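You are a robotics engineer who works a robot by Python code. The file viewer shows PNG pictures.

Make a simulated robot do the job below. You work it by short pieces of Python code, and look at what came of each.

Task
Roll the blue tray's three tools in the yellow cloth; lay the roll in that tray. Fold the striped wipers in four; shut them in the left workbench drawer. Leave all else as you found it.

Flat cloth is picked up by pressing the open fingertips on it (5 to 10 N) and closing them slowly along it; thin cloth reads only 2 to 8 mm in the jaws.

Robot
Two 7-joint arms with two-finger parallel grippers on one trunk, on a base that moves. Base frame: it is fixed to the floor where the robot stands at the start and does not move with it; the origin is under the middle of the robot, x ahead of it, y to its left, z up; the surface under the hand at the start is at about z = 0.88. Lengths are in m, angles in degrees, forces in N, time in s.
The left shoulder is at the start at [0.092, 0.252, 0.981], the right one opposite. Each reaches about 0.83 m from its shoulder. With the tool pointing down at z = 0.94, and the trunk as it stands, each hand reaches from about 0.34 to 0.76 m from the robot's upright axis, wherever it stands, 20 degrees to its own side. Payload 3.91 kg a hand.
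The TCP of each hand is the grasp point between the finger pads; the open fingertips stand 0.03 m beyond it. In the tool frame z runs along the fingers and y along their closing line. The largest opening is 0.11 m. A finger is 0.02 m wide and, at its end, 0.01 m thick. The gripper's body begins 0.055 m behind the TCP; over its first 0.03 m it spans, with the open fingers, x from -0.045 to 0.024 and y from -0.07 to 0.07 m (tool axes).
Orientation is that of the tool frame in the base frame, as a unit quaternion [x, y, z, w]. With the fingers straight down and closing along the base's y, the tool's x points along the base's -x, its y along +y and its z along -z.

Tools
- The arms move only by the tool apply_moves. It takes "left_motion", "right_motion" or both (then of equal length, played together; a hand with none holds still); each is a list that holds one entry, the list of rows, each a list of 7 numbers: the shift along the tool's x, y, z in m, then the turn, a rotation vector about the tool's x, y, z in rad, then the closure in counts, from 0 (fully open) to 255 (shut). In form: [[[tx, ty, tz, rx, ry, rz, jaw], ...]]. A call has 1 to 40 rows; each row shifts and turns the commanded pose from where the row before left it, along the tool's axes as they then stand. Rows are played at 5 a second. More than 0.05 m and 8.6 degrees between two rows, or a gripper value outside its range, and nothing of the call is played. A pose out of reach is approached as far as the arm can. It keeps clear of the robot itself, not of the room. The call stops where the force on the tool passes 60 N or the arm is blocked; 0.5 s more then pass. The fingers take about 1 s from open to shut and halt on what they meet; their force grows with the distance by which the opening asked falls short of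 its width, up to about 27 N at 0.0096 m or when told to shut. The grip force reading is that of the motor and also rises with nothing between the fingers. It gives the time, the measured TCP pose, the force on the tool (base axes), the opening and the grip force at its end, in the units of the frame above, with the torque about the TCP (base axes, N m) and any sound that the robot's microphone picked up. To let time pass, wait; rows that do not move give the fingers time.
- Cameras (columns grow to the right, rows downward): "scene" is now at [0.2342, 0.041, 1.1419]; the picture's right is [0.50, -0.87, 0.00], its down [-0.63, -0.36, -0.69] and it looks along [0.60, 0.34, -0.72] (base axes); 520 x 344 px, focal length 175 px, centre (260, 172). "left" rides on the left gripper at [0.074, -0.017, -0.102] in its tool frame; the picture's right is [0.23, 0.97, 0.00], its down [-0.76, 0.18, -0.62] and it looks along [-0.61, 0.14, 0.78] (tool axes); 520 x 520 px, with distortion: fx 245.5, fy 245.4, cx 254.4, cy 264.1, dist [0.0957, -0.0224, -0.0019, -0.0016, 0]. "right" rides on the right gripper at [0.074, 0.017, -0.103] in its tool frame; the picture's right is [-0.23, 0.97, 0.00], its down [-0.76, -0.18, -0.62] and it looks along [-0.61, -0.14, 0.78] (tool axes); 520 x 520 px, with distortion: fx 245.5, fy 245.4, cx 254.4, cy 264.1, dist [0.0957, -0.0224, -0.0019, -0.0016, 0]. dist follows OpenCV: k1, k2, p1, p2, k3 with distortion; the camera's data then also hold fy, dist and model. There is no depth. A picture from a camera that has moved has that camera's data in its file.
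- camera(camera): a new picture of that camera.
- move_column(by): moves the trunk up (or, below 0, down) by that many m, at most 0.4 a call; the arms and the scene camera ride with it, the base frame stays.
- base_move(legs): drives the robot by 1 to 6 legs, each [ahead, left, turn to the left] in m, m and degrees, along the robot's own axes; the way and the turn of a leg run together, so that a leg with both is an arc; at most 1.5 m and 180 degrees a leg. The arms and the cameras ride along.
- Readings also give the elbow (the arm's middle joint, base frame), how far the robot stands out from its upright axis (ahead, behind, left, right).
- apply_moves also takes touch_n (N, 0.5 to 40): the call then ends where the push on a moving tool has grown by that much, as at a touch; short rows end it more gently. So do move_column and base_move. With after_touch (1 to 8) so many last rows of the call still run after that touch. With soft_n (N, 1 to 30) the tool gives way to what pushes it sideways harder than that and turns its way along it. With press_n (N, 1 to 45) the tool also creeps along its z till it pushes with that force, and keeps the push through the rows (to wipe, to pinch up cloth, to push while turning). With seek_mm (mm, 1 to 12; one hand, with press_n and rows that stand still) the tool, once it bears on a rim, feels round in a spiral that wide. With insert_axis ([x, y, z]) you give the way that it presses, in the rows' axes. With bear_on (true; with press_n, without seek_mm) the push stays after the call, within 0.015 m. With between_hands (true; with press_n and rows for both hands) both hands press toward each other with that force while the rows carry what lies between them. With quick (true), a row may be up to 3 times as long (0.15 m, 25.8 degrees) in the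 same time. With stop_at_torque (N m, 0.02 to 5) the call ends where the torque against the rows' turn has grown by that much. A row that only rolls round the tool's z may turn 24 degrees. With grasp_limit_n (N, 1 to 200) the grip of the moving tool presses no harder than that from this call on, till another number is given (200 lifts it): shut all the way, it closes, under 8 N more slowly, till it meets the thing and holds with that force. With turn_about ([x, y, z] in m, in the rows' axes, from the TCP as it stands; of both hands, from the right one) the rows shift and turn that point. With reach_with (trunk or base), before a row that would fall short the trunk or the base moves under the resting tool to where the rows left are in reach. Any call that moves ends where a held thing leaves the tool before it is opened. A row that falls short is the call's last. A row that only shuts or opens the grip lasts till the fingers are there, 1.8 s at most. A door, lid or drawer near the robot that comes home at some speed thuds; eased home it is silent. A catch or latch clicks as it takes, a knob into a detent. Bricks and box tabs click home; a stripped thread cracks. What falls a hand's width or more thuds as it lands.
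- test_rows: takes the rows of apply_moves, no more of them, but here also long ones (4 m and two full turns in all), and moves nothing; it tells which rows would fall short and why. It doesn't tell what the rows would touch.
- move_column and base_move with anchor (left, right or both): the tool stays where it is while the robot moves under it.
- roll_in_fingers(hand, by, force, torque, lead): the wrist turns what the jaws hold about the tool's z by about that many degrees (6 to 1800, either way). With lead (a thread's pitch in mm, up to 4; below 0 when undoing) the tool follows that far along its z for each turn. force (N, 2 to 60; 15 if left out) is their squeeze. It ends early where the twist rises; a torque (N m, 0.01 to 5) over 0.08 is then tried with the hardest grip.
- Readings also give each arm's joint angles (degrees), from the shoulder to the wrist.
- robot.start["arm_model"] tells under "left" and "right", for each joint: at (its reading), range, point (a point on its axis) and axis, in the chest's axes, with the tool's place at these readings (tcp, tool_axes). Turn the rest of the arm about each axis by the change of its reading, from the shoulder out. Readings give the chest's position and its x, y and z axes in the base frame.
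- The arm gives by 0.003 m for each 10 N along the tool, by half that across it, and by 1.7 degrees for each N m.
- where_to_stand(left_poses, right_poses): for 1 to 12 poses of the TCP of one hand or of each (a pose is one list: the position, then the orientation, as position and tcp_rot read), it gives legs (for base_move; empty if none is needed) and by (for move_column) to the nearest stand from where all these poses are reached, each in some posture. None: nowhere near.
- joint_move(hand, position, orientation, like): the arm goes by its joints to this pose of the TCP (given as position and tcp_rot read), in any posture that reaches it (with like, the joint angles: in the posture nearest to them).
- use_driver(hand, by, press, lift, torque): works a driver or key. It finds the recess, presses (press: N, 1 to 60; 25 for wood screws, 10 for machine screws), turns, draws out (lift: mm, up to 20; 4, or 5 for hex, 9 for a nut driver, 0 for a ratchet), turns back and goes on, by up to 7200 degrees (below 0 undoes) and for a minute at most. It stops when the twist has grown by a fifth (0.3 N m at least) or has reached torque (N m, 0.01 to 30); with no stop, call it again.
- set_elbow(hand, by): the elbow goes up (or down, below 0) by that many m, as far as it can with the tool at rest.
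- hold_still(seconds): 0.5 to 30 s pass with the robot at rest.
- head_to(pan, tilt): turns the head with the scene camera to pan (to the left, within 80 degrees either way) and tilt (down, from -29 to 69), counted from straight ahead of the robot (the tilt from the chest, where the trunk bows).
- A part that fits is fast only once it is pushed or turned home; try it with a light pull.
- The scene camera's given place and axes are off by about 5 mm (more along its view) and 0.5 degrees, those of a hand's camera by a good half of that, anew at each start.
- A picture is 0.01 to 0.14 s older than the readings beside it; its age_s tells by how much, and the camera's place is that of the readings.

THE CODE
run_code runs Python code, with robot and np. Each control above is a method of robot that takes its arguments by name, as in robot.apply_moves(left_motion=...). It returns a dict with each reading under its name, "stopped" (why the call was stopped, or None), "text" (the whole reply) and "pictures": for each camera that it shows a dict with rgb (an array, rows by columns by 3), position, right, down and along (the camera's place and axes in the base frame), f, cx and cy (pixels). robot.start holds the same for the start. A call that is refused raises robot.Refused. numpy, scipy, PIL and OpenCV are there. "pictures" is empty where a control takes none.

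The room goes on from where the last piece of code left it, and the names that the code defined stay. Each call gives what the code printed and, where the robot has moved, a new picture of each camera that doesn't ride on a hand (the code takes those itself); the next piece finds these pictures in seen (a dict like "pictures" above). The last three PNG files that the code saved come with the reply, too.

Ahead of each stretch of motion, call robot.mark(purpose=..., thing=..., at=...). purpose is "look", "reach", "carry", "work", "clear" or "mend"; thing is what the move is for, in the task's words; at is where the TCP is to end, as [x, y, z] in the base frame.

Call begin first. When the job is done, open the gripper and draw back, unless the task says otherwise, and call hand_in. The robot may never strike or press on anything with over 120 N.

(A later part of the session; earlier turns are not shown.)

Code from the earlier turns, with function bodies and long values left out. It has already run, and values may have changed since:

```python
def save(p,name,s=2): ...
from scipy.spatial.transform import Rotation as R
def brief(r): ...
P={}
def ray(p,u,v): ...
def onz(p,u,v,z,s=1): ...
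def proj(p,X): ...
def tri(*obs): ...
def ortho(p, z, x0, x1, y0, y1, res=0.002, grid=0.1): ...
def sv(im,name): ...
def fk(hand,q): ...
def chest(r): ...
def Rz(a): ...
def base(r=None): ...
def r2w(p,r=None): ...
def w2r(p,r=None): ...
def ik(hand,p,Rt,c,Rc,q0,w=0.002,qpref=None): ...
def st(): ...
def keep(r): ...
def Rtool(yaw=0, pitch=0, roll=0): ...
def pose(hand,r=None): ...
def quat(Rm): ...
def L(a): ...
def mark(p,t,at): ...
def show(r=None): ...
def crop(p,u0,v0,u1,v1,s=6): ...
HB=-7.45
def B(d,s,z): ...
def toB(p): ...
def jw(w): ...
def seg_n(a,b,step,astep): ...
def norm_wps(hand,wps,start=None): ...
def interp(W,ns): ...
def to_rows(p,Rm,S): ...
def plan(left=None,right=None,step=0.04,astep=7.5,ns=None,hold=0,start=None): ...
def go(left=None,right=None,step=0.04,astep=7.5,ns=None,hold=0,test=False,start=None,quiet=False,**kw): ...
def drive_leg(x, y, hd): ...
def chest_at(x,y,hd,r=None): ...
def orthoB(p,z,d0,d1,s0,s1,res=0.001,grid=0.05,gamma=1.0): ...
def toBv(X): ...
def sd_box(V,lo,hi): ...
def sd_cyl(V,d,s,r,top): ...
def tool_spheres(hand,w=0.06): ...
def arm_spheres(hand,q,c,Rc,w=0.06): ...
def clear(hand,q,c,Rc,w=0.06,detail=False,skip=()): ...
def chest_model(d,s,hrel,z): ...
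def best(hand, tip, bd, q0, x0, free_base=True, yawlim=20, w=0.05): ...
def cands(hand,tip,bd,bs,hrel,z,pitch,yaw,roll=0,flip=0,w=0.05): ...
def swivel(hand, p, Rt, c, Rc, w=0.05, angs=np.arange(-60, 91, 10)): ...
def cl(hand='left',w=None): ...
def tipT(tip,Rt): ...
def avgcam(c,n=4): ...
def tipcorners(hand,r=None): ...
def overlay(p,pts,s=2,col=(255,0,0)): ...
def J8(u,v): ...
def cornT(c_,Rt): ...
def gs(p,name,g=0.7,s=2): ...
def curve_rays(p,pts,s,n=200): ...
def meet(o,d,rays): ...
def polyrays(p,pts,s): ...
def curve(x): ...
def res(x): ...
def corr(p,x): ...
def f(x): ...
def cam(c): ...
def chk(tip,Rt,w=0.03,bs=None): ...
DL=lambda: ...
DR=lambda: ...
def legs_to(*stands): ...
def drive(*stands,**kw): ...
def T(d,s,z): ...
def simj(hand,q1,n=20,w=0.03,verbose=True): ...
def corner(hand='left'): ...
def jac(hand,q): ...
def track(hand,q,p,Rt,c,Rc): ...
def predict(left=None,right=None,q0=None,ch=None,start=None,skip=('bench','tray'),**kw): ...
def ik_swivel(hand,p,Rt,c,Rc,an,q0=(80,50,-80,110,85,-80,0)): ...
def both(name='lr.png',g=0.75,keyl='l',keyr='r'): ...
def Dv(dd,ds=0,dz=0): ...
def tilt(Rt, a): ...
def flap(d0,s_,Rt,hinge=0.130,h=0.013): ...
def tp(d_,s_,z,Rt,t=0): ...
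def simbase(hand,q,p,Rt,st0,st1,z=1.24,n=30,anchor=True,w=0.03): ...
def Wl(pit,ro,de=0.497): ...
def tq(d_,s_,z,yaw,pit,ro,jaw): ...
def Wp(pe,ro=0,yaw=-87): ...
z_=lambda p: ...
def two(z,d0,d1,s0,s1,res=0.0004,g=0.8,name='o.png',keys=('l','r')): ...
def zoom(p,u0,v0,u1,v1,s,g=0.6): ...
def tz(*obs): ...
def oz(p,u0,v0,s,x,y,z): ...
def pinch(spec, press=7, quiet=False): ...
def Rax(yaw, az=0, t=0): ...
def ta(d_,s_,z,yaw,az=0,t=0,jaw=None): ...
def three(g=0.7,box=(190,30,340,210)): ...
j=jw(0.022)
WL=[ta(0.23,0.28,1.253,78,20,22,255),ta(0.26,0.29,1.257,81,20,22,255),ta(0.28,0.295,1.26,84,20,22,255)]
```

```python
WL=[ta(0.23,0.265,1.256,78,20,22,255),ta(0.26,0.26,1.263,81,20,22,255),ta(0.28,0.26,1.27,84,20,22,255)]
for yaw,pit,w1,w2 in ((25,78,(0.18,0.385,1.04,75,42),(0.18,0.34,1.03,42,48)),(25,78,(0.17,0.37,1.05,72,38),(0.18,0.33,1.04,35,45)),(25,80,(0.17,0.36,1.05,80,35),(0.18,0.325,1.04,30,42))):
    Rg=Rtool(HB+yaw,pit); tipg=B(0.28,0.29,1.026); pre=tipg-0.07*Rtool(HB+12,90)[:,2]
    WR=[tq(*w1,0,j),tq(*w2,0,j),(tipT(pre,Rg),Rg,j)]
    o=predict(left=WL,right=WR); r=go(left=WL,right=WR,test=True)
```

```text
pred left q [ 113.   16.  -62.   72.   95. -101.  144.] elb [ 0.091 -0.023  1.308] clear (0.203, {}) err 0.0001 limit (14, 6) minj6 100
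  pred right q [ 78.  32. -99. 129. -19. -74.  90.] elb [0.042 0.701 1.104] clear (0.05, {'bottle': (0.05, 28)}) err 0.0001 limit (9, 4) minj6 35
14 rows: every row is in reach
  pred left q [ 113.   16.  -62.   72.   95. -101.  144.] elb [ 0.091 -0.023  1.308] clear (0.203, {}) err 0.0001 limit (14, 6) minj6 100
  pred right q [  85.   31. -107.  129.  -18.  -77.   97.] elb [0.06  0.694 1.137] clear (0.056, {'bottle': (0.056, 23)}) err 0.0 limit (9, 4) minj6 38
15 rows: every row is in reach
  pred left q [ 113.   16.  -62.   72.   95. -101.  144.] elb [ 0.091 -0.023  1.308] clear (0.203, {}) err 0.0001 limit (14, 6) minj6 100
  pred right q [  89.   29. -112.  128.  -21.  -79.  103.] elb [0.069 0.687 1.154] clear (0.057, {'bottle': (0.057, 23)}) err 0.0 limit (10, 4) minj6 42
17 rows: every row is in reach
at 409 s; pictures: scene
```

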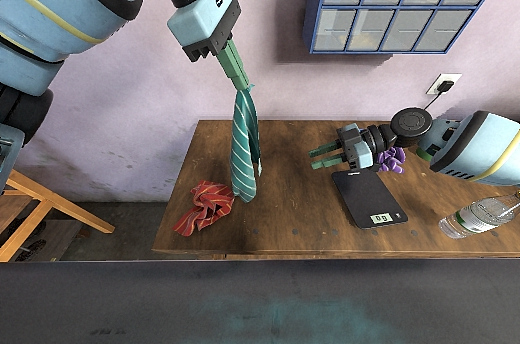

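```python
Rg=Rtool(HB+25,80); tipg=B(0.28,0.29,1.026); pre=tipg-0.07*Rtool(HB+12,90)[:,2]
WR=[tq(0.17,0.37,1.05,72,38,0,j),tq(0.18,0.33,1.04,35,45,0,j),(tipT(pre,Rg),Rg,j)]
mark('reach','teal striped wiper',tipT(tipg,Rg))
r=go(left=WL,right=WR,hold=5); cl('right')
P['s']=cam('scene'); P['r']=cam('right'); P['l']=cam('left')
sv(zoom(P['s'],205,60,295,200,7,0.7),'s.png'); sv(zoom(P['r'],130,20,390,310,3,0.8),'r.png'); sv(zoom(P['l'],200,120,350,260,7,1.0),'l.png')
```

```text
t 413.1 stop: None | base [0.0835, 0.466, -7.2] chest [0.0902, 0.4654, 1.2408] head [-0.1, 52.0]
  left [0.6143, 0.4461, 1.2975] [-0.608, 0.771, -0.172, -0.083] F [-0.8, 0.3, -0.5] w 0.0017 g 26.9 q [113.2, 15.9, -61.1, 72.3, 94.3, -101.2, 144.2] elb [0.4661, 0.7389, 1.3071]
  right [0.5129, 0.3915, 1.0315] [-0.119, 0.756, 0.101, 0.636] F [-0.1, 0.3, -0.2] w 0.0216 g 0.1 q [84.5, 31.0, -107.3, 128.7, -22.1, -76.3, 97.9] elb [0.339, 0.0319, 1.131]
  >> left joints allow a turn about the tool's z of: [310.0, -30.0]
  >> right joints allow a turn about the tool's z of: [160.0, -310.0]
  TCP [0.1835 0.3164 1.0315] elb [0.0577 0.6955 1.131 ] base [-0.252   0.2982  0.    ] 0.2 {'bench': (0.059, 14)}
at 414 s; pictures: scene, s.png, r.png, l.png
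```

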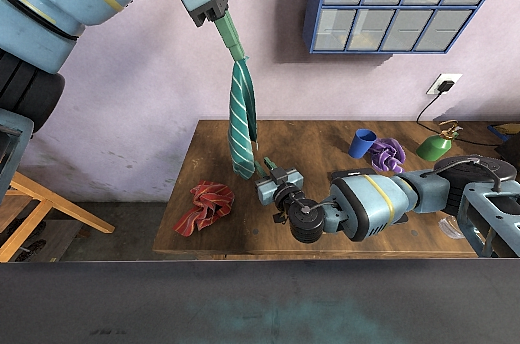

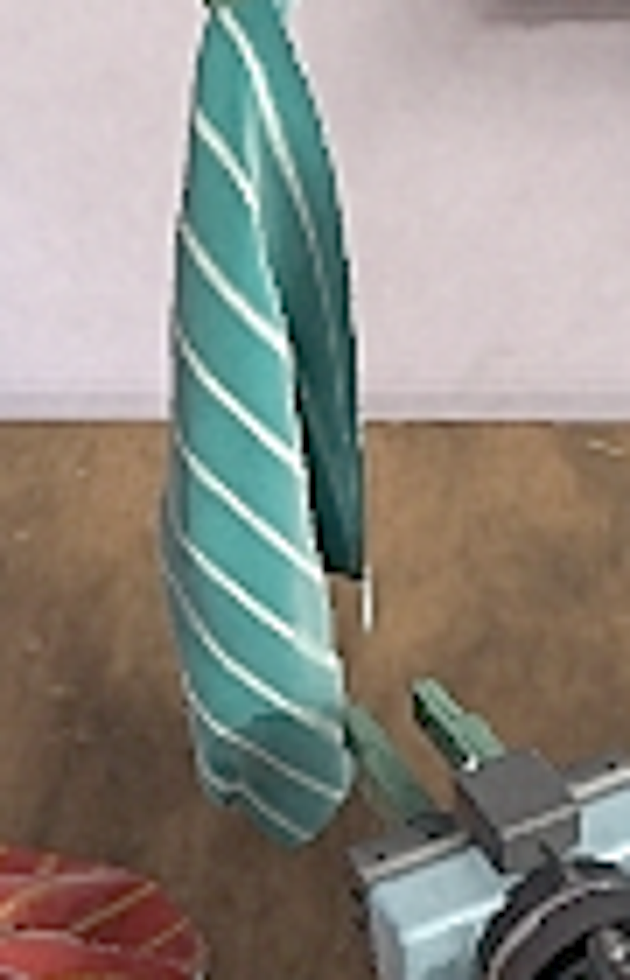

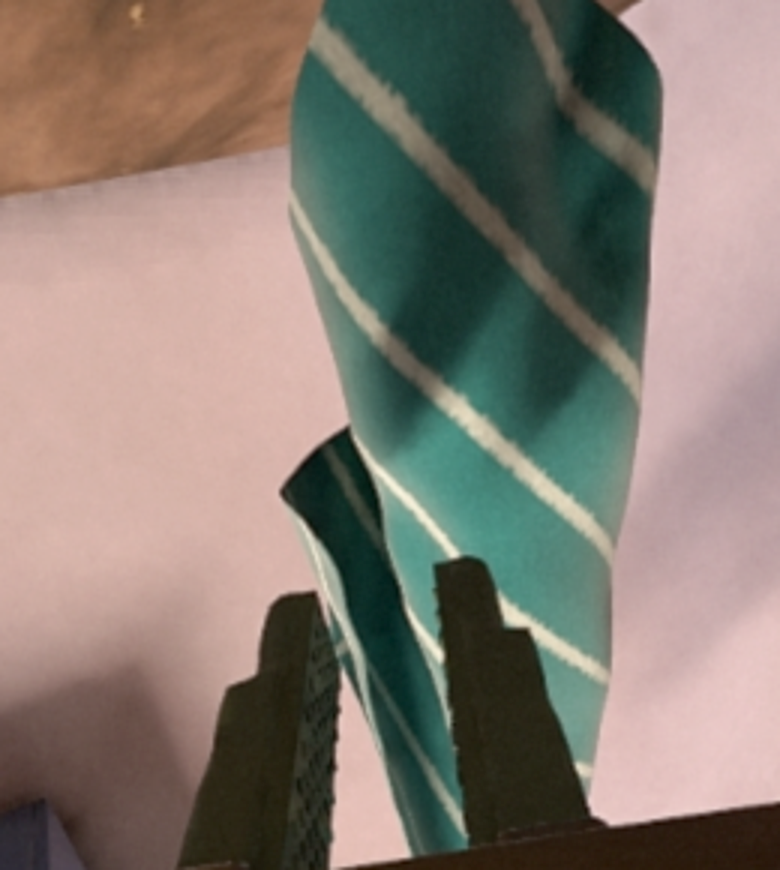

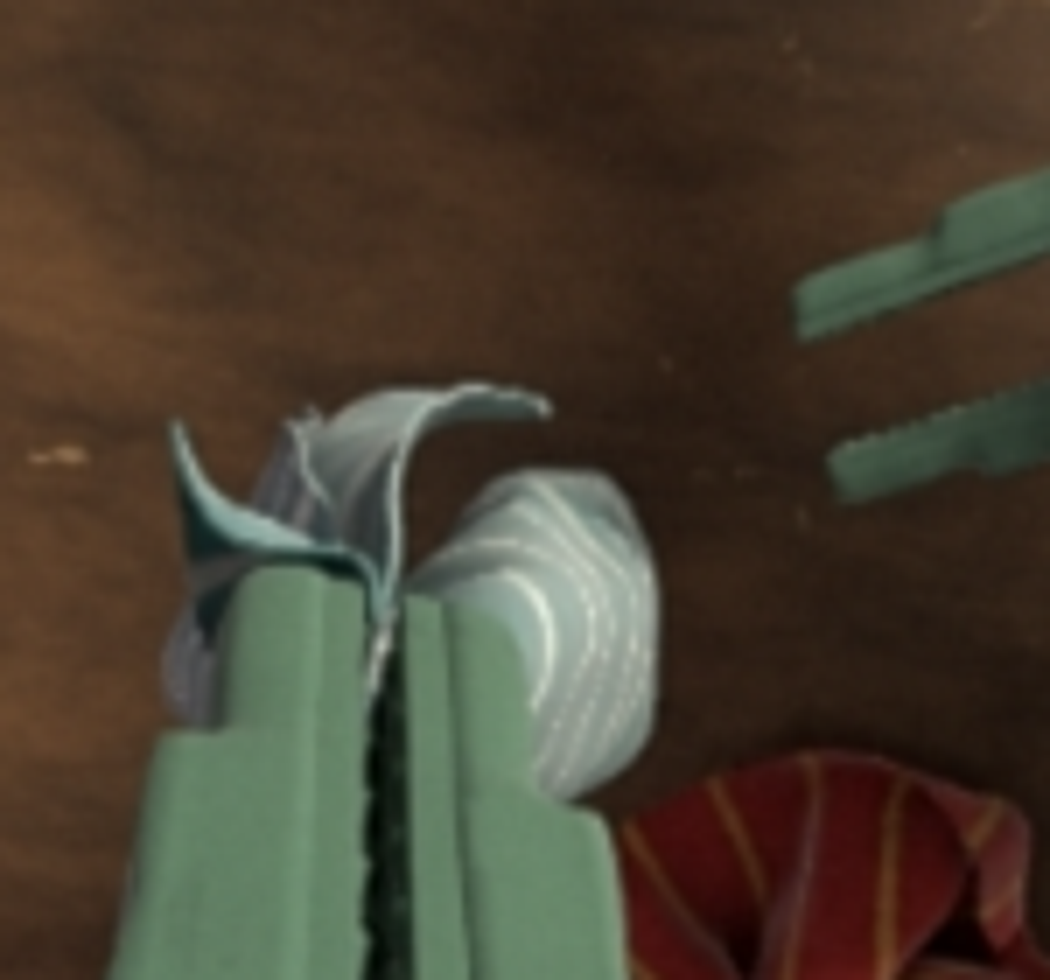

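```python
def tip(h): p,Rt=pose(h); return p+0.03*Rt[:,2]
k=tz((P['l'],200,120,7,548,410),(P['s'],205,60,7,368,630)); print('K2 ls',k)
print('K2 all',tz((P['l'],200,120,7,548,410),(P['s'],205,60,7,368,630),(P['r'],130,20,3,337,565)))
print('tip seen',tz((P['l'],200,120,7,816,398),(P['s'],205,60,7,389,698)),'told',toB(tip('right')))
for z in (1.005,1.015,1.025): print(z,oz(P['l'],200,120,7,548,410,z),oz(P['l'],200,120,7,470,387,z),oz(P['l'],200,120,7,816,398,z+0.02))
print((proj(P['r'],np.array([B(*k[0])]))-[130,20])*3)
```

```text
K2 ls (array([0.2677, 0.2898, 1.017 ]), [0.0034, 0.0034])
K2 all (array([0.2653, 0.2914, 1.0247]), [0.003, 0.0063, 0.0043])
tip seen (array([0.2136, 0.2989, 1.0312]), [0.0029, 0.0029]) told [0.2102 0.3037 1.0264]
1.005 [0.2679 0.2935 1.005 ] [0.2859 0.2959 1.005 ] [0.2129 0.3021 1.025 ]
1.015 [0.2679 0.2932 1.015 ] [0.2855 0.2955 1.015 ] [0.2143 0.3016 1.035 ]
1.025 [0.2679 0.2928 1.025 ] [0.2851 0.2951 1.025 ] [0.2157 0.301  1.045 ]
[[339.9156 519.4823]]
at 414 s; pictures: none, as the robot has not moved
```

```python
tipg=B(0.284,0.293,1.026)
mark('reach','teal striped wiper',tipT(tipg,Rg))
r=go(right=[(tipT(tipg,Rg),Rg,j),(tipT(tipg,Rg),Rg,255)],ns=[6,3],hold=3)
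P['s']=cam('scene'); P['r']=cam('right'); P['l']=cam('left')
sv(zoom(P['r'],130,60,390,310,3,0.7),'r.png'); sv(zoom(P['l'],200,120,350,260,7,1.0),'l.png')
```

```text
t 417.2 stop: None | base [0.0835, 0.466, -7.2] chest [0.0903, 0.4654, 1.2407] head [-0.1, 52.0]
  left [0.6144, 0.4461, 1.2975] [-0.608, 0.771, -0.172, -0.083] F [-0.8, 0.2, -0.3] w 0.0017 g 27.0 q [113.2, 15.9, -61.1, 72.3, 94.3, -101.2, 144.2] elb [0.4661, 0.7389, 1.3071]
  right [0.588, 0.3915, 1.0311] [-0.116, 0.758, 0.098, 0.635] F [0.2, 0.2, -0.3] w 0.0019 g 19.8 q [87.5, 28.8, -104.5, 115.6, -17.3, -65.2, 100.0] elb [0.3521, 0.0431, 1.146]
  >> right joints allow a turn about the tool's z of: [170.0, -320.0]
at 418 s; pictures: scene, r.png, l.png
```

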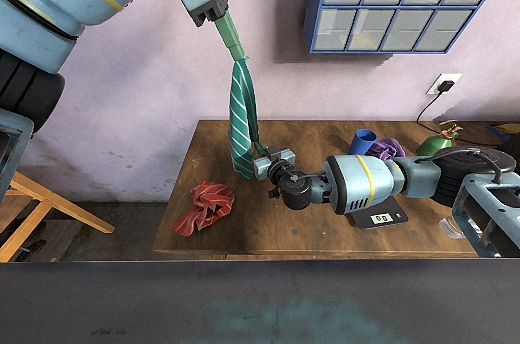

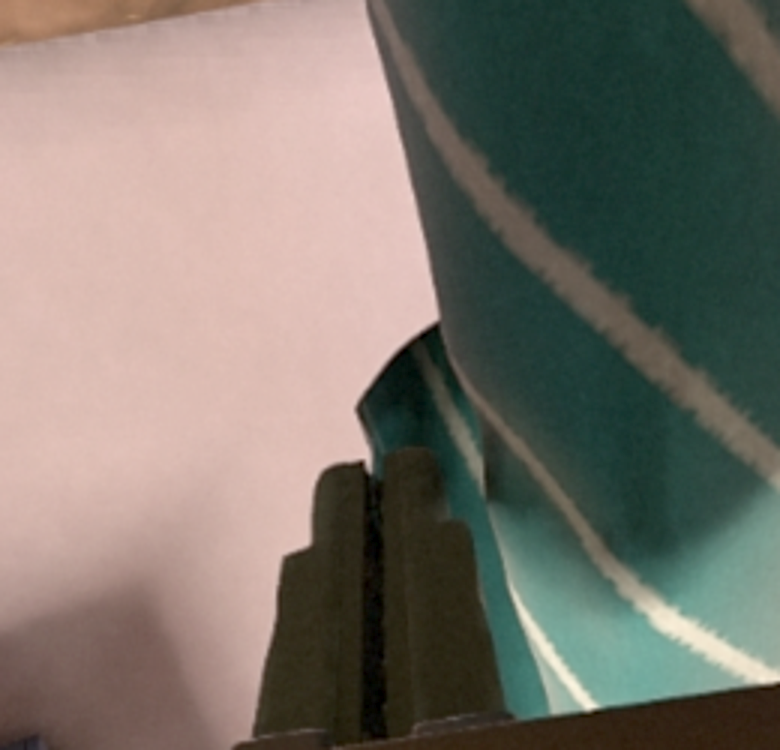

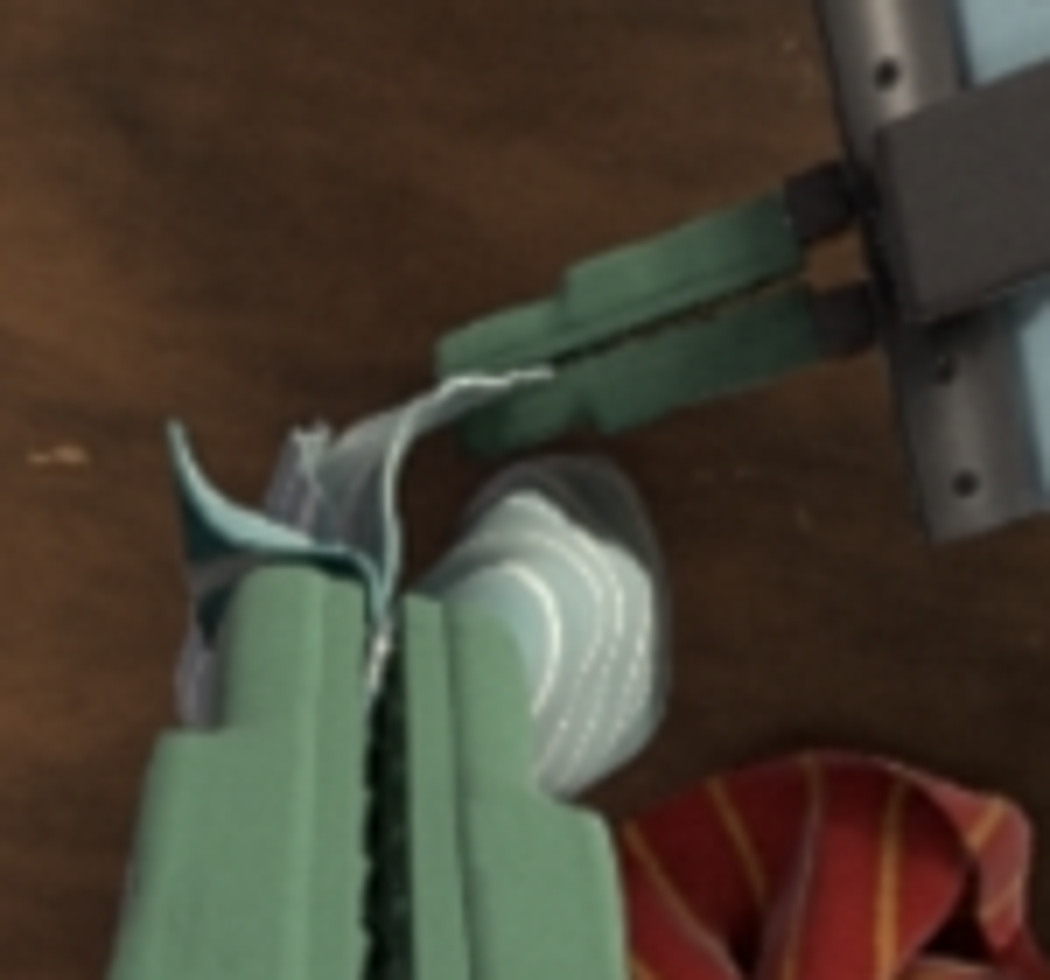

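```python
def slerpR(Ra,Rb,t): return Ra@R.from_rotvec(R.from_matrix(Ra.T@Rb).as_rotvec()*t).as_matrix()
def tr(d_,s_,z,Rt,jaw=None): return (tipT(B(d_,s_,z),Rt),Rt,jaw)
Re=Rax(90,150,12); R0=pose('right')[1]
WR=[tr(0.275,0.36,1.06,slerpR(R0,Re,0.3),255),tr(0.28,0.445,1.12,slerpR(R0,Re,0.65),255),tr(0.29,0.495,1.19,Re,255)]
WL=[ta(0.283,0.26,1.26,84,18,25,255),ta(0.287,0.26,1.23,84,15,29,255),ta(0.29,0.26,1.19,84,10,32,255)]
o=predict(left=WL,right=WR); r=go(left=WL,right=WR,test=True)
def gapmax(WL,WR,**kw):
    rows,S=plan(WL,WR,**kw); g=[np.linalg.norm(a[0]+0.025*a[1][:,2]-b[0]-0.025*b[1][:,2]) for a,b in zip(S['left'],S['right'])]
    return np.round(g,3)
print(gapmax(WL,WR))
```

```text
pred left q [100.  23. -59.  81.  94. -89. 142.] elb [ 0.09  -0.06   1.232] clear (0.204, {}) err 0.0001 limit (14, 6) minj6 89
  pred right q [ 144.   32. -126.   83.  130.  -74.  -53.] elb [0.01  0.706 1.416] clear (0.079, {}) err 0.0001 limit (0, 3) minj6 11
14 rows: every row is in reach
[0.242 0.236 0.231 0.228 0.221 0.216 0.214 0.215 0.22  0.218 0.219 0.223
 0.229 0.239]
at 418 s; pictures: scene
```

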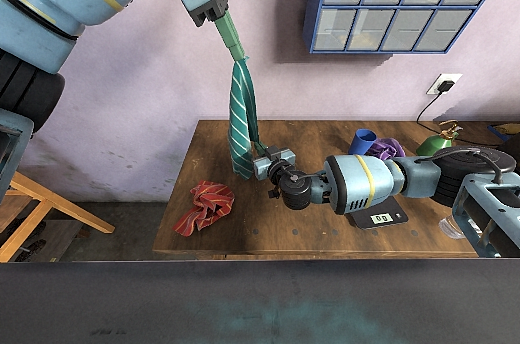

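```python
for a,b in (((35,52,0),(60,28,0)),((30,50,-10),(55,25,-5)),((40,55,10),(65,30,8))):
    WR=[tq(0.275,0.36,1.07,*a,255),tq(0.28,0.445,1.125,*b,255),tr(0.29,0.495,1.19,Re,255)]
    o=predict(right=WR); print(gapmax(WL,WR))
```

```text
pred right q [ 136.   36. -112.   83.  120.  -80.  -48.] elb [0.023 0.721 1.382] clear (0.083, {}) err 0.0001 limit (22, 4) minj6 33
[0.24  0.231 0.224 0.218 0.212 0.209 0.209 0.211 0.217 0.216 0.218 0.223
 0.229 0.239]
  pred right q [127.  38. -97.  83. 111. -88. -44.] elb [0.036 0.729 1.345] clear (0.091, {}) err 0.0001 limit (22, 4) minj6 57
[0.242 0.234 0.228 0.222 0.218 0.213 0.209 0.208 0.209 0.211 0.216 0.215
 0.217 0.22  0.224 0.231 0.239]
  pred right q [ 138.   36. -115.   83.  121.  -79.  -49.] elb [0.021 0.719 1.387] clear (0.077, {}) err 0.0001 limit (9, 3) minj6 8
[0.242 0.235 0.228 0.223 0.219 0.213 0.21  0.209 0.212 0.217 0.217 0.219
 0.223 0.23  0.239]
at 418 s; pictures: none, as the robot has not moved
```

```python
WR=[tq(0.275,0.36,1.07,30,50,-10,255),tq(0.28,0.445,1.125,55,25,-5,255),tr(0.29,0.495,1.19,Re,255)]
mark('work','teal striped wiper',WR[-1][0])
r=go(left=WL,right=WR,hold=4)
P['s']=cam('scene'); P['r']=cam('right'); P['l']=cam('left')
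sv(zoom(P['s'],210,50,380,210,6,0.7),'s.png'); sv(np.hstack([zoom(P['l'],100,60,420,310,3,0.7),zoom(P['r'],100,60,420,310,3,0.8)]),'lr.png')
```

```text
t 422.4 stop: None | base [0.0835, 0.466, -7.2] chest [0.0902, 0.4653, 1.2408] head [-0.1, 52.0]
  left [0.6245, 0.4497, 1.2158] [-0.595, 0.755, -0.224, -0.159] F [-0.9, 0.3, 0.2] w 0.0017 g 27.4 q [100.1, 22.8, -59.4, 81.4, 94.5, -88.8, 142.4] elb [0.4679, 0.779, 1.234]
  right [0.5907, 0.1968, 1.2197] [-0.654, 0.75, 0.02, 0.102] F [-0.2, 0.1, 0.1] w 0.0019 g 19.7 q [125.6, 38.1, -95.1, 83.1, 109.3, -89.1, -43.3] elb [0.314, 0.001, 1.3399]
  >> left joints allow a turn about the tool's z of: [310.0, -30.0]
  >> right joints allow a turn about the tool's z of: [230.0, -130.0]
at 423 s; pictures: scene, s.png, lr.png
```

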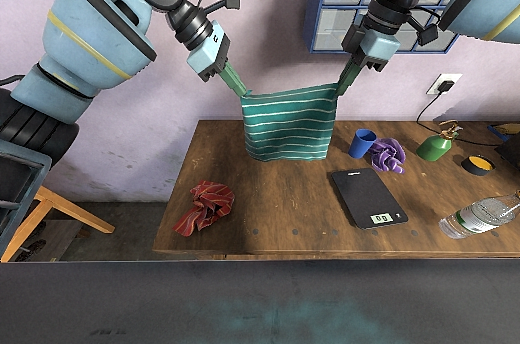

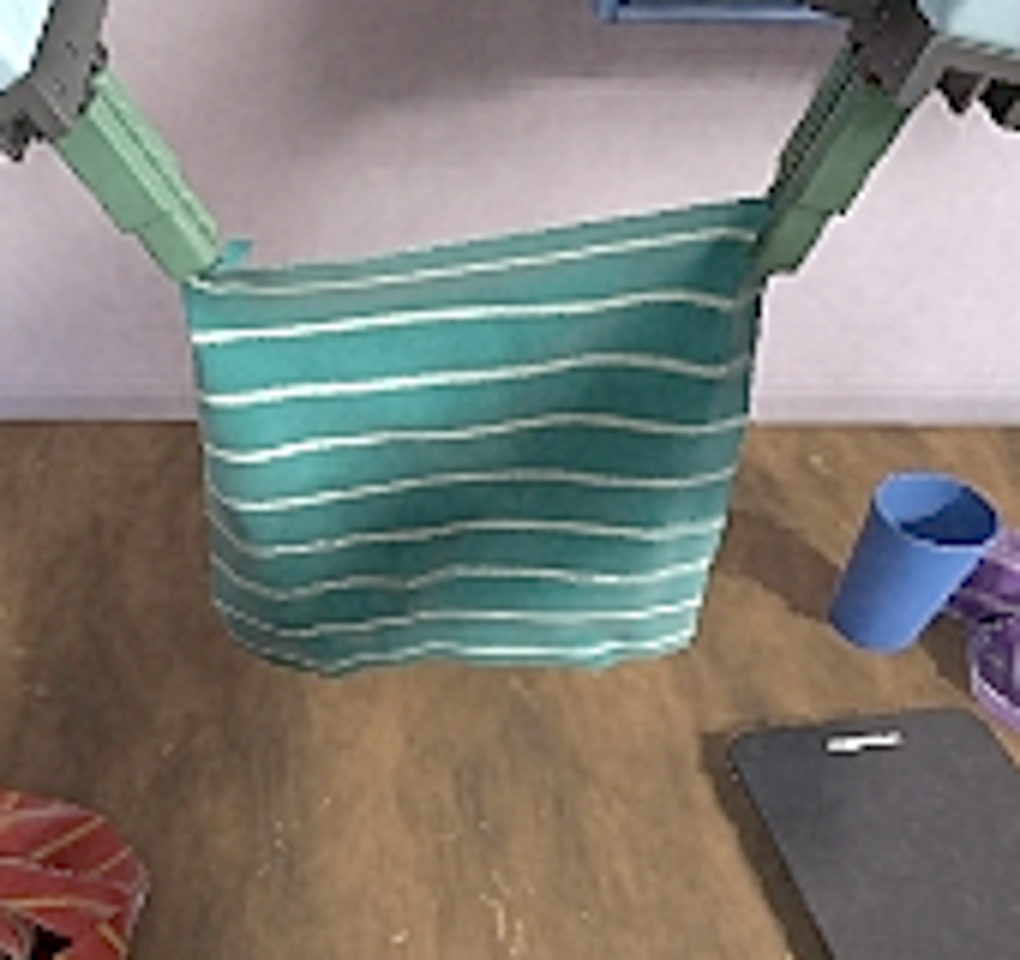

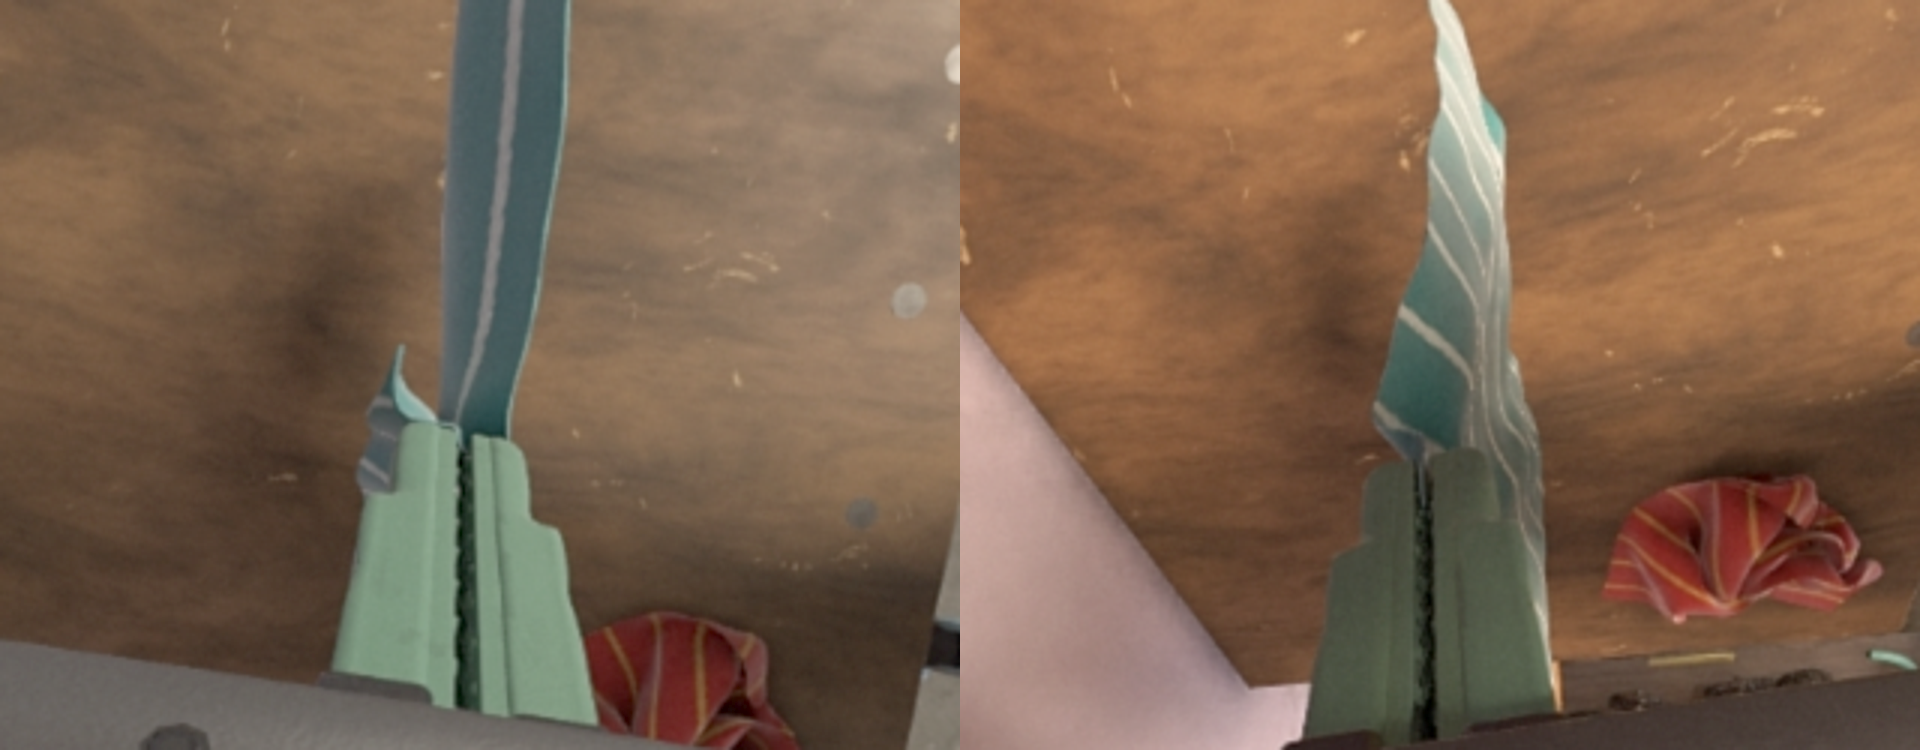

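```python
prof=[(0.345,1.17,1.0),(0.30,1.115,0.9),(0.19,1.02,0.6),(0.10,0.94,0.3),(0.055,0.893,0.0)]
WL=[ta(d_,0.266,z-0.004*(k>0),84,10,12+20*k,255) for d_,z,k in prof]
WR=[ta(d_,0.508,z-0.006*k,90,150,12*k,255) for d_,z,k in prof]
o=predict(left=WL,right=WR); print(gapmax(WL,WR)); r=go(left=WL,right=WR,test=True)
```

```text
pred left q [ 58.  25. -70. 125.  53. -97. 170.] elb [ 0.001 -0.072  1.023] clear (0.173, {}) err 0.0 limit (1, 7) minj6 80
  pred right q [ 103.   51. -117.  134.   71.  -71.   -4.] elb [0.005 0.792 1.223] clear (0.048, {'cab': (0.048, 6)}) err 0.0 limit (10, 4) minj6 71
[0.242 0.246 0.245 0.245 0.245 0.245 0.245 0.245 0.244 0.244 0.244 0.243
 0.243]
13 rows: every row is in reach
at 424 s; pictures: scene
```

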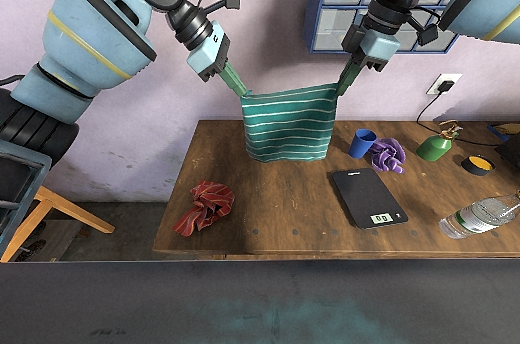

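```python
WL=[ta(d_,0.268,z-0.004*(k>0),70+14*k,10,12+20*k,255) for d_,z,k in prof]
WR=[ta(d_,0.506,z-0.006*k,90,150,12*k,255) for d_,z,k in prof]
o=predict(left=WL,right=WR)
mark('work','teal striped wiper',WR[-1][0])
r=go(left=WL,right=WR,step=0.025,hold=2)
P['s']=avgcam('scene'); P['r']=cam('right'); P['l']=cam('left')
sv(orthoB(P['s'],0.884,0.0,0.42,0.15,0.62,res=0.0005,gamma=0.8),'o.png'); sv(np.hstack([zoom(P['l'],0,0,520,310,2,0.7),zoom(P['r'],0,0,520,310,2,0.8)]),'lr.png')
```

```text
pred left q [ 75.  28. -87. 125.  61. -84. 164.] elb [ 0.044 -0.085  1.092] clear (0.171, {}) err 0.0 limit (8, 7) minj6 80
  pred right q [ 103.   51. -117.  134.   71.  -71.   -4.] elb [0.007 0.79  1.223] clear (0.048, {'cab': (0.048, 6)}) err 0.0 limit (10, 4) minj6 71
t 428.0 stop: None | base [0.0835, 0.4661, -7.2] chest [0.0901, 0.4656, 1.241] head [-0.1, 52.0]
  left [0.391, 0.4611, 0.9226] [-0.518, 0.848, -0.094, -0.052] F [-0.4, 0.1, 0.2] w 0.0017 g 26.8 q [74.3, 27.8, -86.2, 124.7, 60.2, -84.2, 164.6] elb [0.4251, 0.8082, 1.089]
  right [0.3613, 0.2187, 0.9225] [-0.66, 0.751, -0.001, -0.001] F [0.0, 0.4, 0.1] w 0.0019 g 19.6 q [103.7, 51.0, -117.5, 133.3, 70.9, -70.7, -4.2] elb [0.2759, -0.0549, 1.2241]
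  >> left joints allow a turn about the tool's z of: [360.0, -30.0]
  >> right joints allow a turn about the tool's z of: [180.0, -170.0]
at 428 s; pictures: scene, o.png
```

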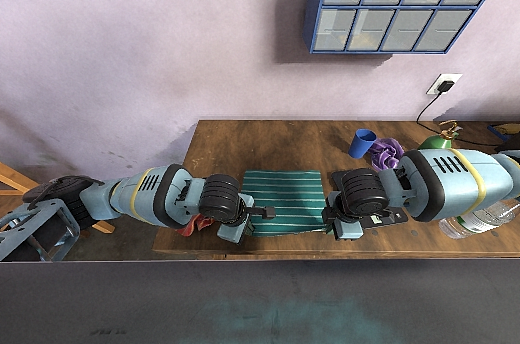

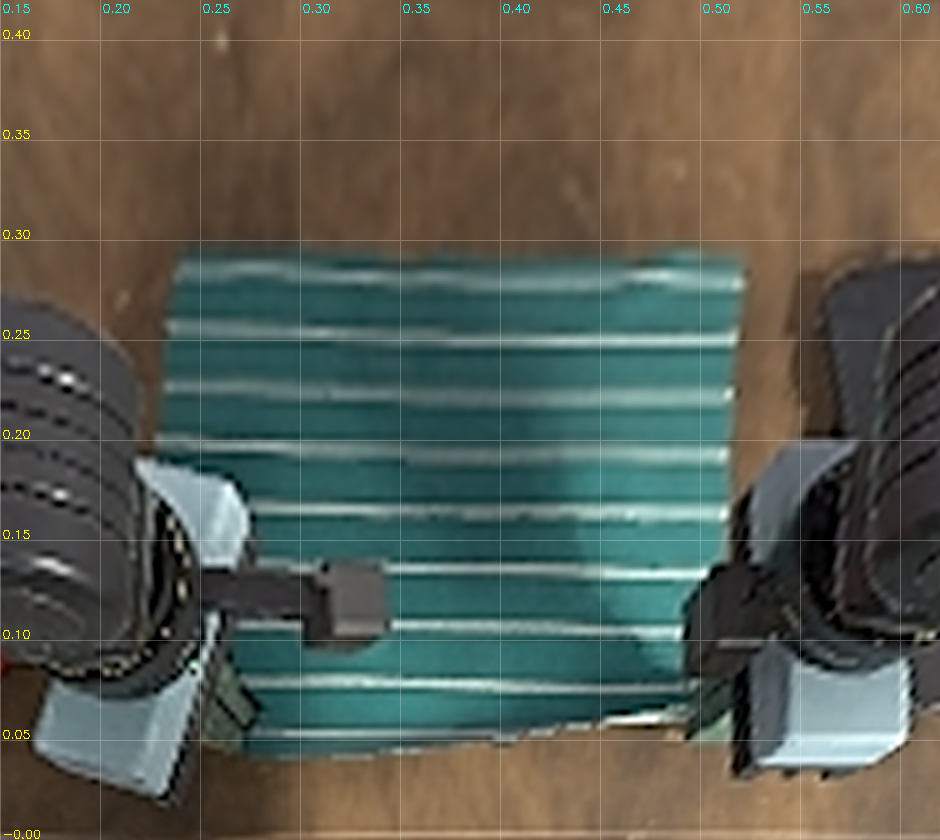

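```python
sv(zoom(P['l'],0,0,520,310,2,0.7),'l.png'); sv(zoom(P['r'],0,0,520,310,2,0.8),'r.png')
```

```text
at 428 s; pictures: l.png, r.png
```

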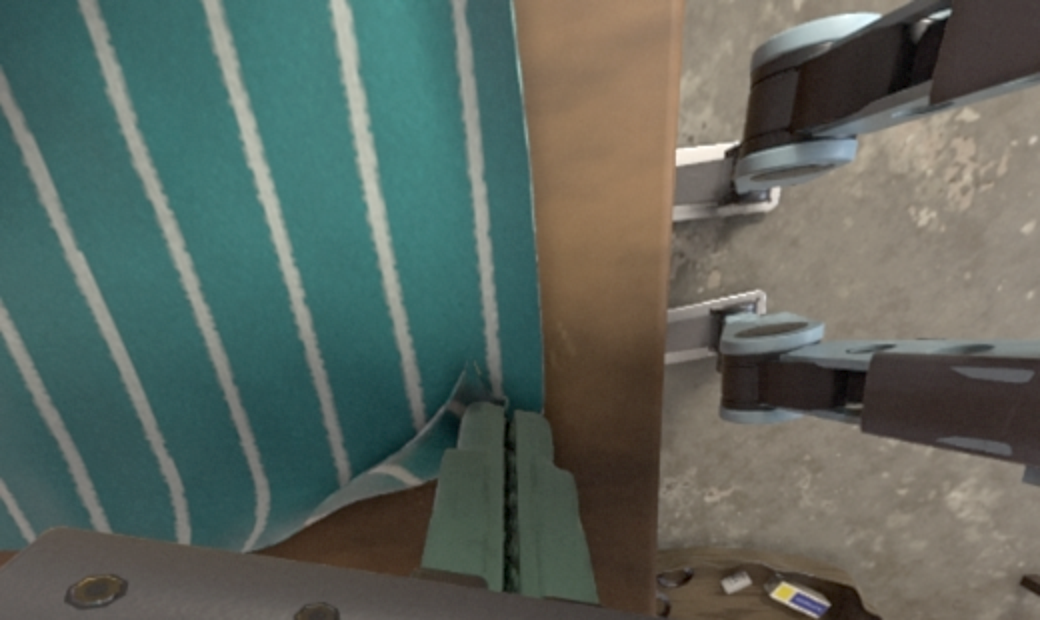

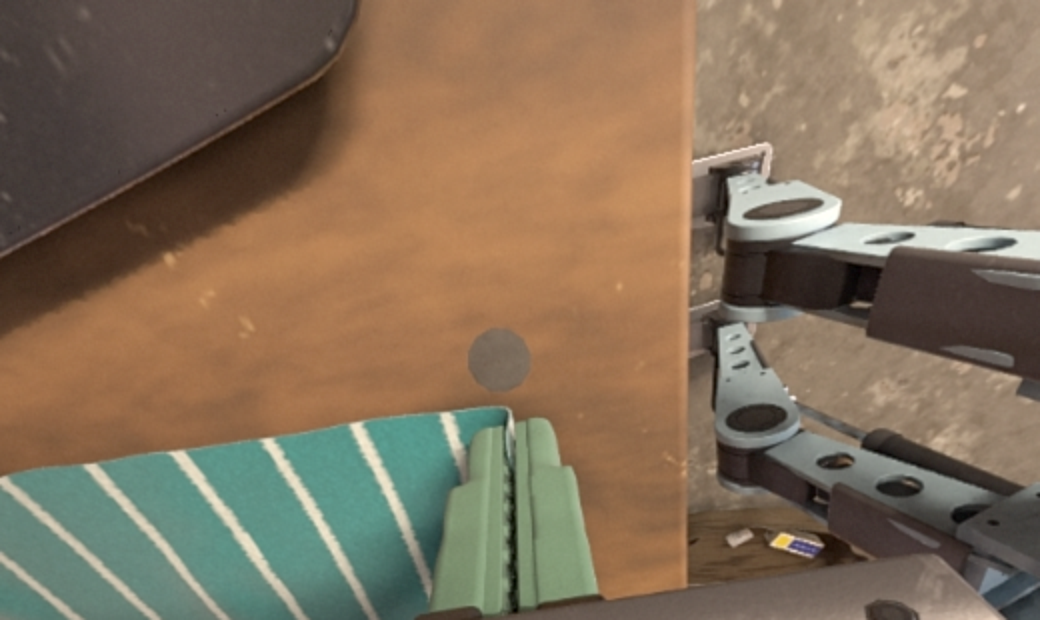

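```python
j=jw(0.018)
WL=[ta(0.057,0.266,0.891,70,10,12,j),ta(0.055,0.235,0.894,66,10,8,j),ta(0.05,0.232,0.945,55,10,4,jw(0.024))]
mark('work','teal striped wiper',WL[-1][0])
r=go(left=WL,ns=[3,4,4],hold=1)
P['l']=cam('left'); sv(zoom(P['l'],0,0,520,310,2,0.7),'l.png')
P['s']=avgcam('scene'); sv(orthoB(P['s'],0.884,0.0,0.36,0.12,0.58,res=0.0005,gamma=0.8),'o.png')
```

```text
t 430.8 stop: None | base [0.0835, 0.4661, -7.2] chest [0.0901, 0.4654, 1.241] head [-0.1, 52.0]
  left [0.3918, 0.4945, 0.9751] [-0.401, 0.915, -0.029, -0.013] F [-0.4, 0.2, -0.3] w 0.0236 g 0.1 q [83.5, 28.6, -85.0, 128.5, 72.5, -93.6, 152.4] elb [0.4439, 0.8091, 1.1349]
  right [0.3614, 0.2185, 0.9226] [-0.66, 0.751, -0.001, -0.001] F [0.0, 0.5, 0.0] w 0.0019 g 19.8 q [103.7, 51.1, -117.5, 133.3, 70.9, -70.6, -4.2] elb [0.2761, -0.056, 1.225]
  >> left joints allow a turn about the tool's z of: [330.0, -30.0]
at 431 s; pictures: scene, l.png, o.png
```

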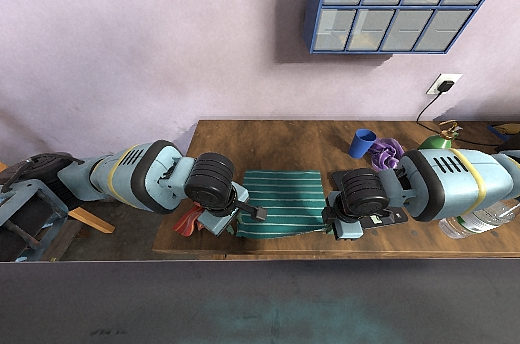

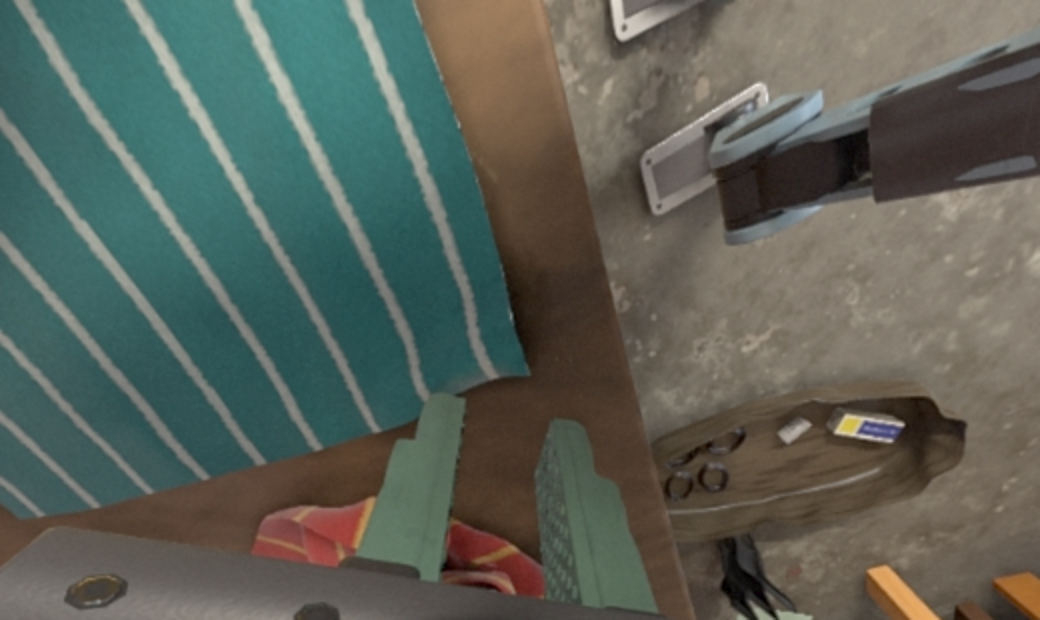

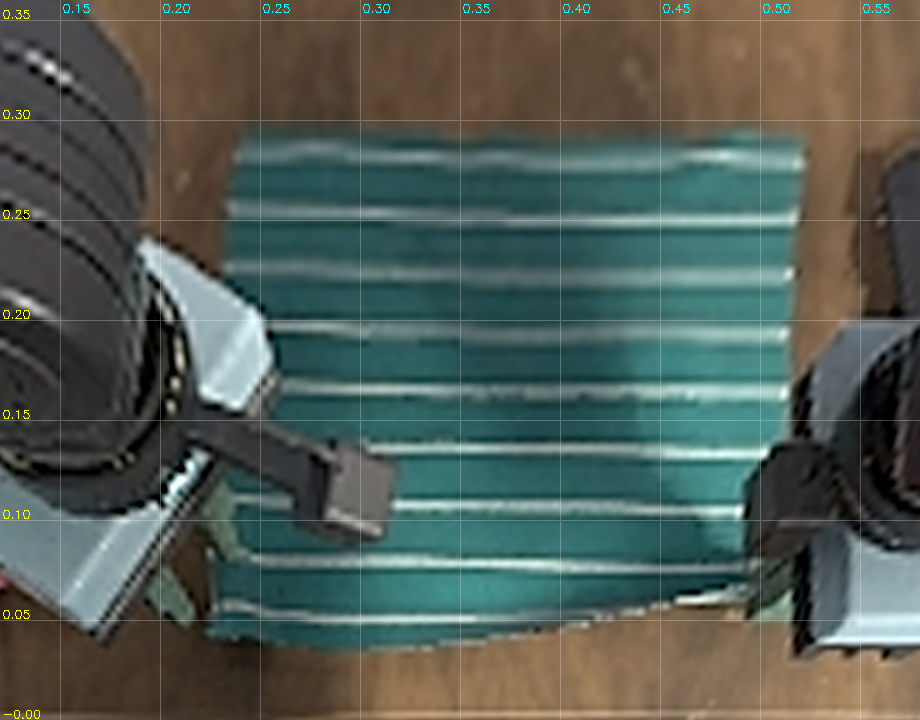

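```python
j=jw(0.022)
WR=[ta(0.050,0.506,0.890,90,0,0,jw(0.014)),ta(0.028,0.506,0.892,90,0,0,jw(0.016)),ta(0.05,0.508,0.94,90,0,0,j),ta(0.275,0.515,0.945,90,0,0,j)]
WL=[ta(0.07,0.234,0.955,42,0,0,j),ta(0.10,0.237,0.965,20,0,0,j),ta(0.14,0.24,0.97,-5,0,0,j),ta(0.28,0.25,0.945,-90,0,0,j)]
o=predict(left=WL,right=WR)
mark('reach','teal striped wiper',WR[-1][0])
r=go(left=WL,right=WR,astep=8.3,hold=1)
P['l']=cam('left'); P['r']=cam('right'); P['s']=avgcam('scene')
sv(np.hstack([orthoB(P['l'],0.882,0.2,0.34,0.18,0.32,res=0.0002,grid=0.02,gamma=0.6),orthoB(P['r'],0.882,0.2,0.34,0.45,0.59,res=0.0002,grid=0.02,gamma=0.8)]),'o.png')
sv(orthoB(P['s'],0.882,0.0,0.36,0.15,0.6,res=0.0005,gamma=0.8),'s.png')
```

```text
pred left q [ 95.  13. -90.  73.  83. -86. -30.] elb [0.1   0.    1.191] clear (0.202, {}) err 0.0001 limit (18, 4) minj6 86
  pred right q [ 107.   36. -109.   87.   94.  -74.  -40.] elb [0.062 0.722 1.247] clear (0.061, {}) err 0.0001 limit (6, 4) minj6 70
t 435.3 stop: None | base [0.0835, 0.466, -7.2] chest [0.0899, 0.4655, 1.2406] head [-0.1, 52.0]
  left [0.6166, 0.4453, 0.9753] [0.751, 0.66, -0.001, 0.002] F [-0.3, 0.2, 0.0] w 0.0236 g 0.2 q [94.9, 12.9, -89.3, 73.0, 82.5, -86.3, -29.9] elb [0.4711, 0.7182, 1.1879]
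  right [0.578, 0.1837, 0.976] [-0.661, 0.751, 0.0, 0.003] F [-0.1, 0.1, 0.3] w 0.0224 g 0.1 q [107.1, 36.5, -107.9, 87.3, 93.9, -74.3, -40.0] elb [0.3389, 0.0039, 1.245]
  >> left joints allow a turn about the tool's z of: [140.0, -200.0]
  >> right joints allow a turn about the tool's z of: [210.0, -130.0]
at 435 s; pictures: scene, o.png, s.png
```

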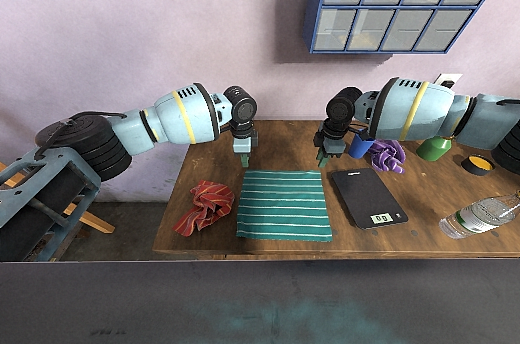

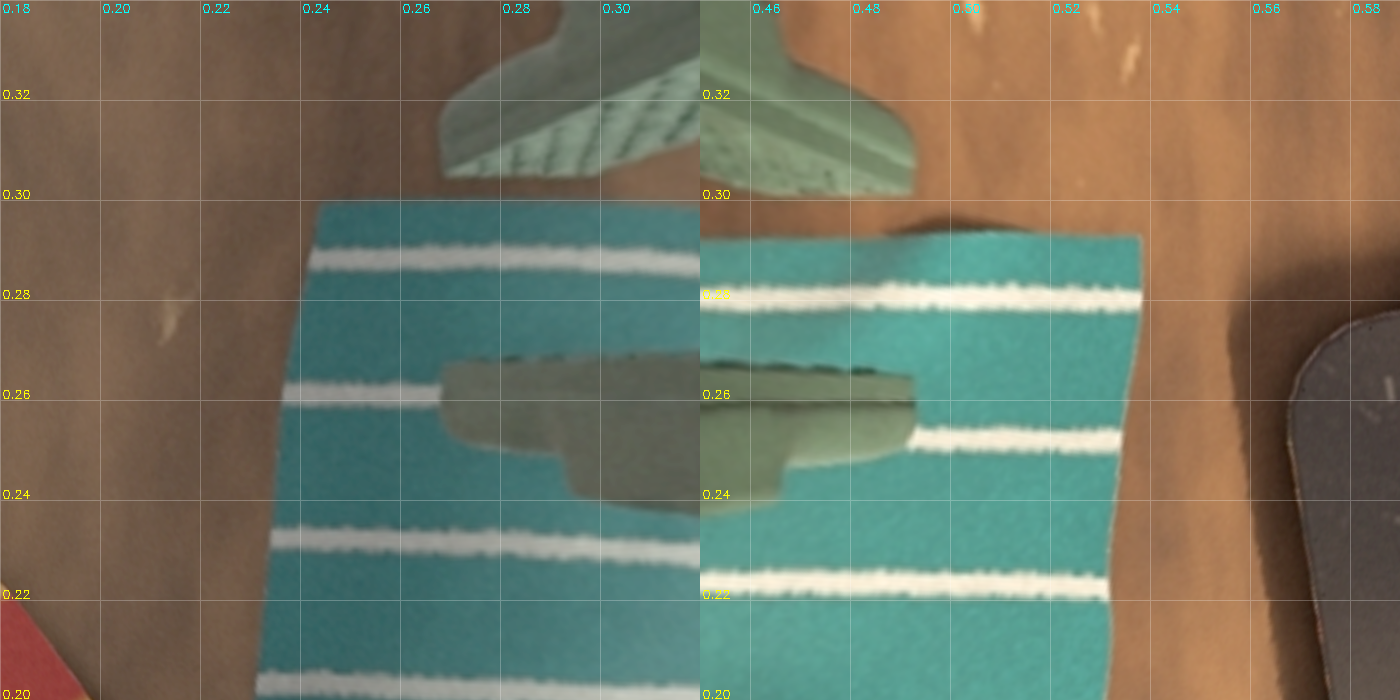

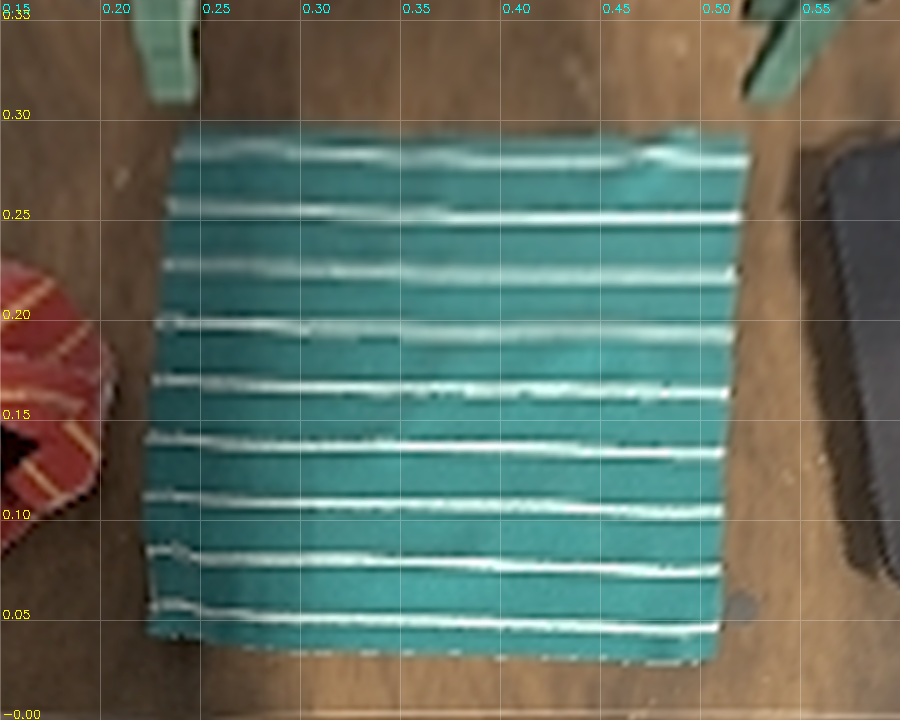

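```python
WL=[ta(0.282,0.253,0.887,-90,0,0,j)]; WR=[ta(0.275,0.527,0.888,90,0,0,j)]
mark('reach','teal striped wiper',WR[-1][0])
r=go(left=WL,right=WR,ns=[3],quiet=True)
mark('work','teal striped wiper',WR[-1][0])
r=pinch({'left':Dv(-0.008,0,0),'right':Dv(-0.008,0,0)})
def fing(name='lr.png'):
    P['l']=cam('left'); P['r']=cam('right')
    sv(np.hstack([zoom(P['l'],150,110,370,300,4,0.6),zoom(P['r'],150,110,370,300,4,0.8)]),name)
fing()
```

```text
t 439.5 stop: None | base [0.0835, 0.466, -7.2] chest [0.0896, 0.466, 1.2401] head [-0.1, 52.0]
  left [0.6123, 0.4426, 0.9083] [0.752, 0.659, 0.002, 0.003] F [1.5, 0.2, 8.2] w 0.0019 g 15.8 q [89.5, 11.2, -92.7, 69.6, 78.7, -80.1, -30.7] elb [0.465, 0.7078, 1.1549]
  right [0.57, 0.1719, 0.9095] [-0.661, 0.751, -0.002, -0.001] F [1.1, -0.7, 7.9] w 0.0 g 0.4 q [101.2, 36.4, -110.7, 85.2, 89.8, -68.1, -40.7] elb [0.3391, 0.0051, 1.2138]
  >> left joints allow a turn about the tool's z of: [140.0, -240.0]
  >> right joints allow a turn about the tool's z of: [210.0, -130.0]
  !! left off by [ 0.001   0.0003 -0.009 ]
  !! right off by [ 0.001   0.0005 -0.0085]
at 440 s; pictures: scene, lr.png
```

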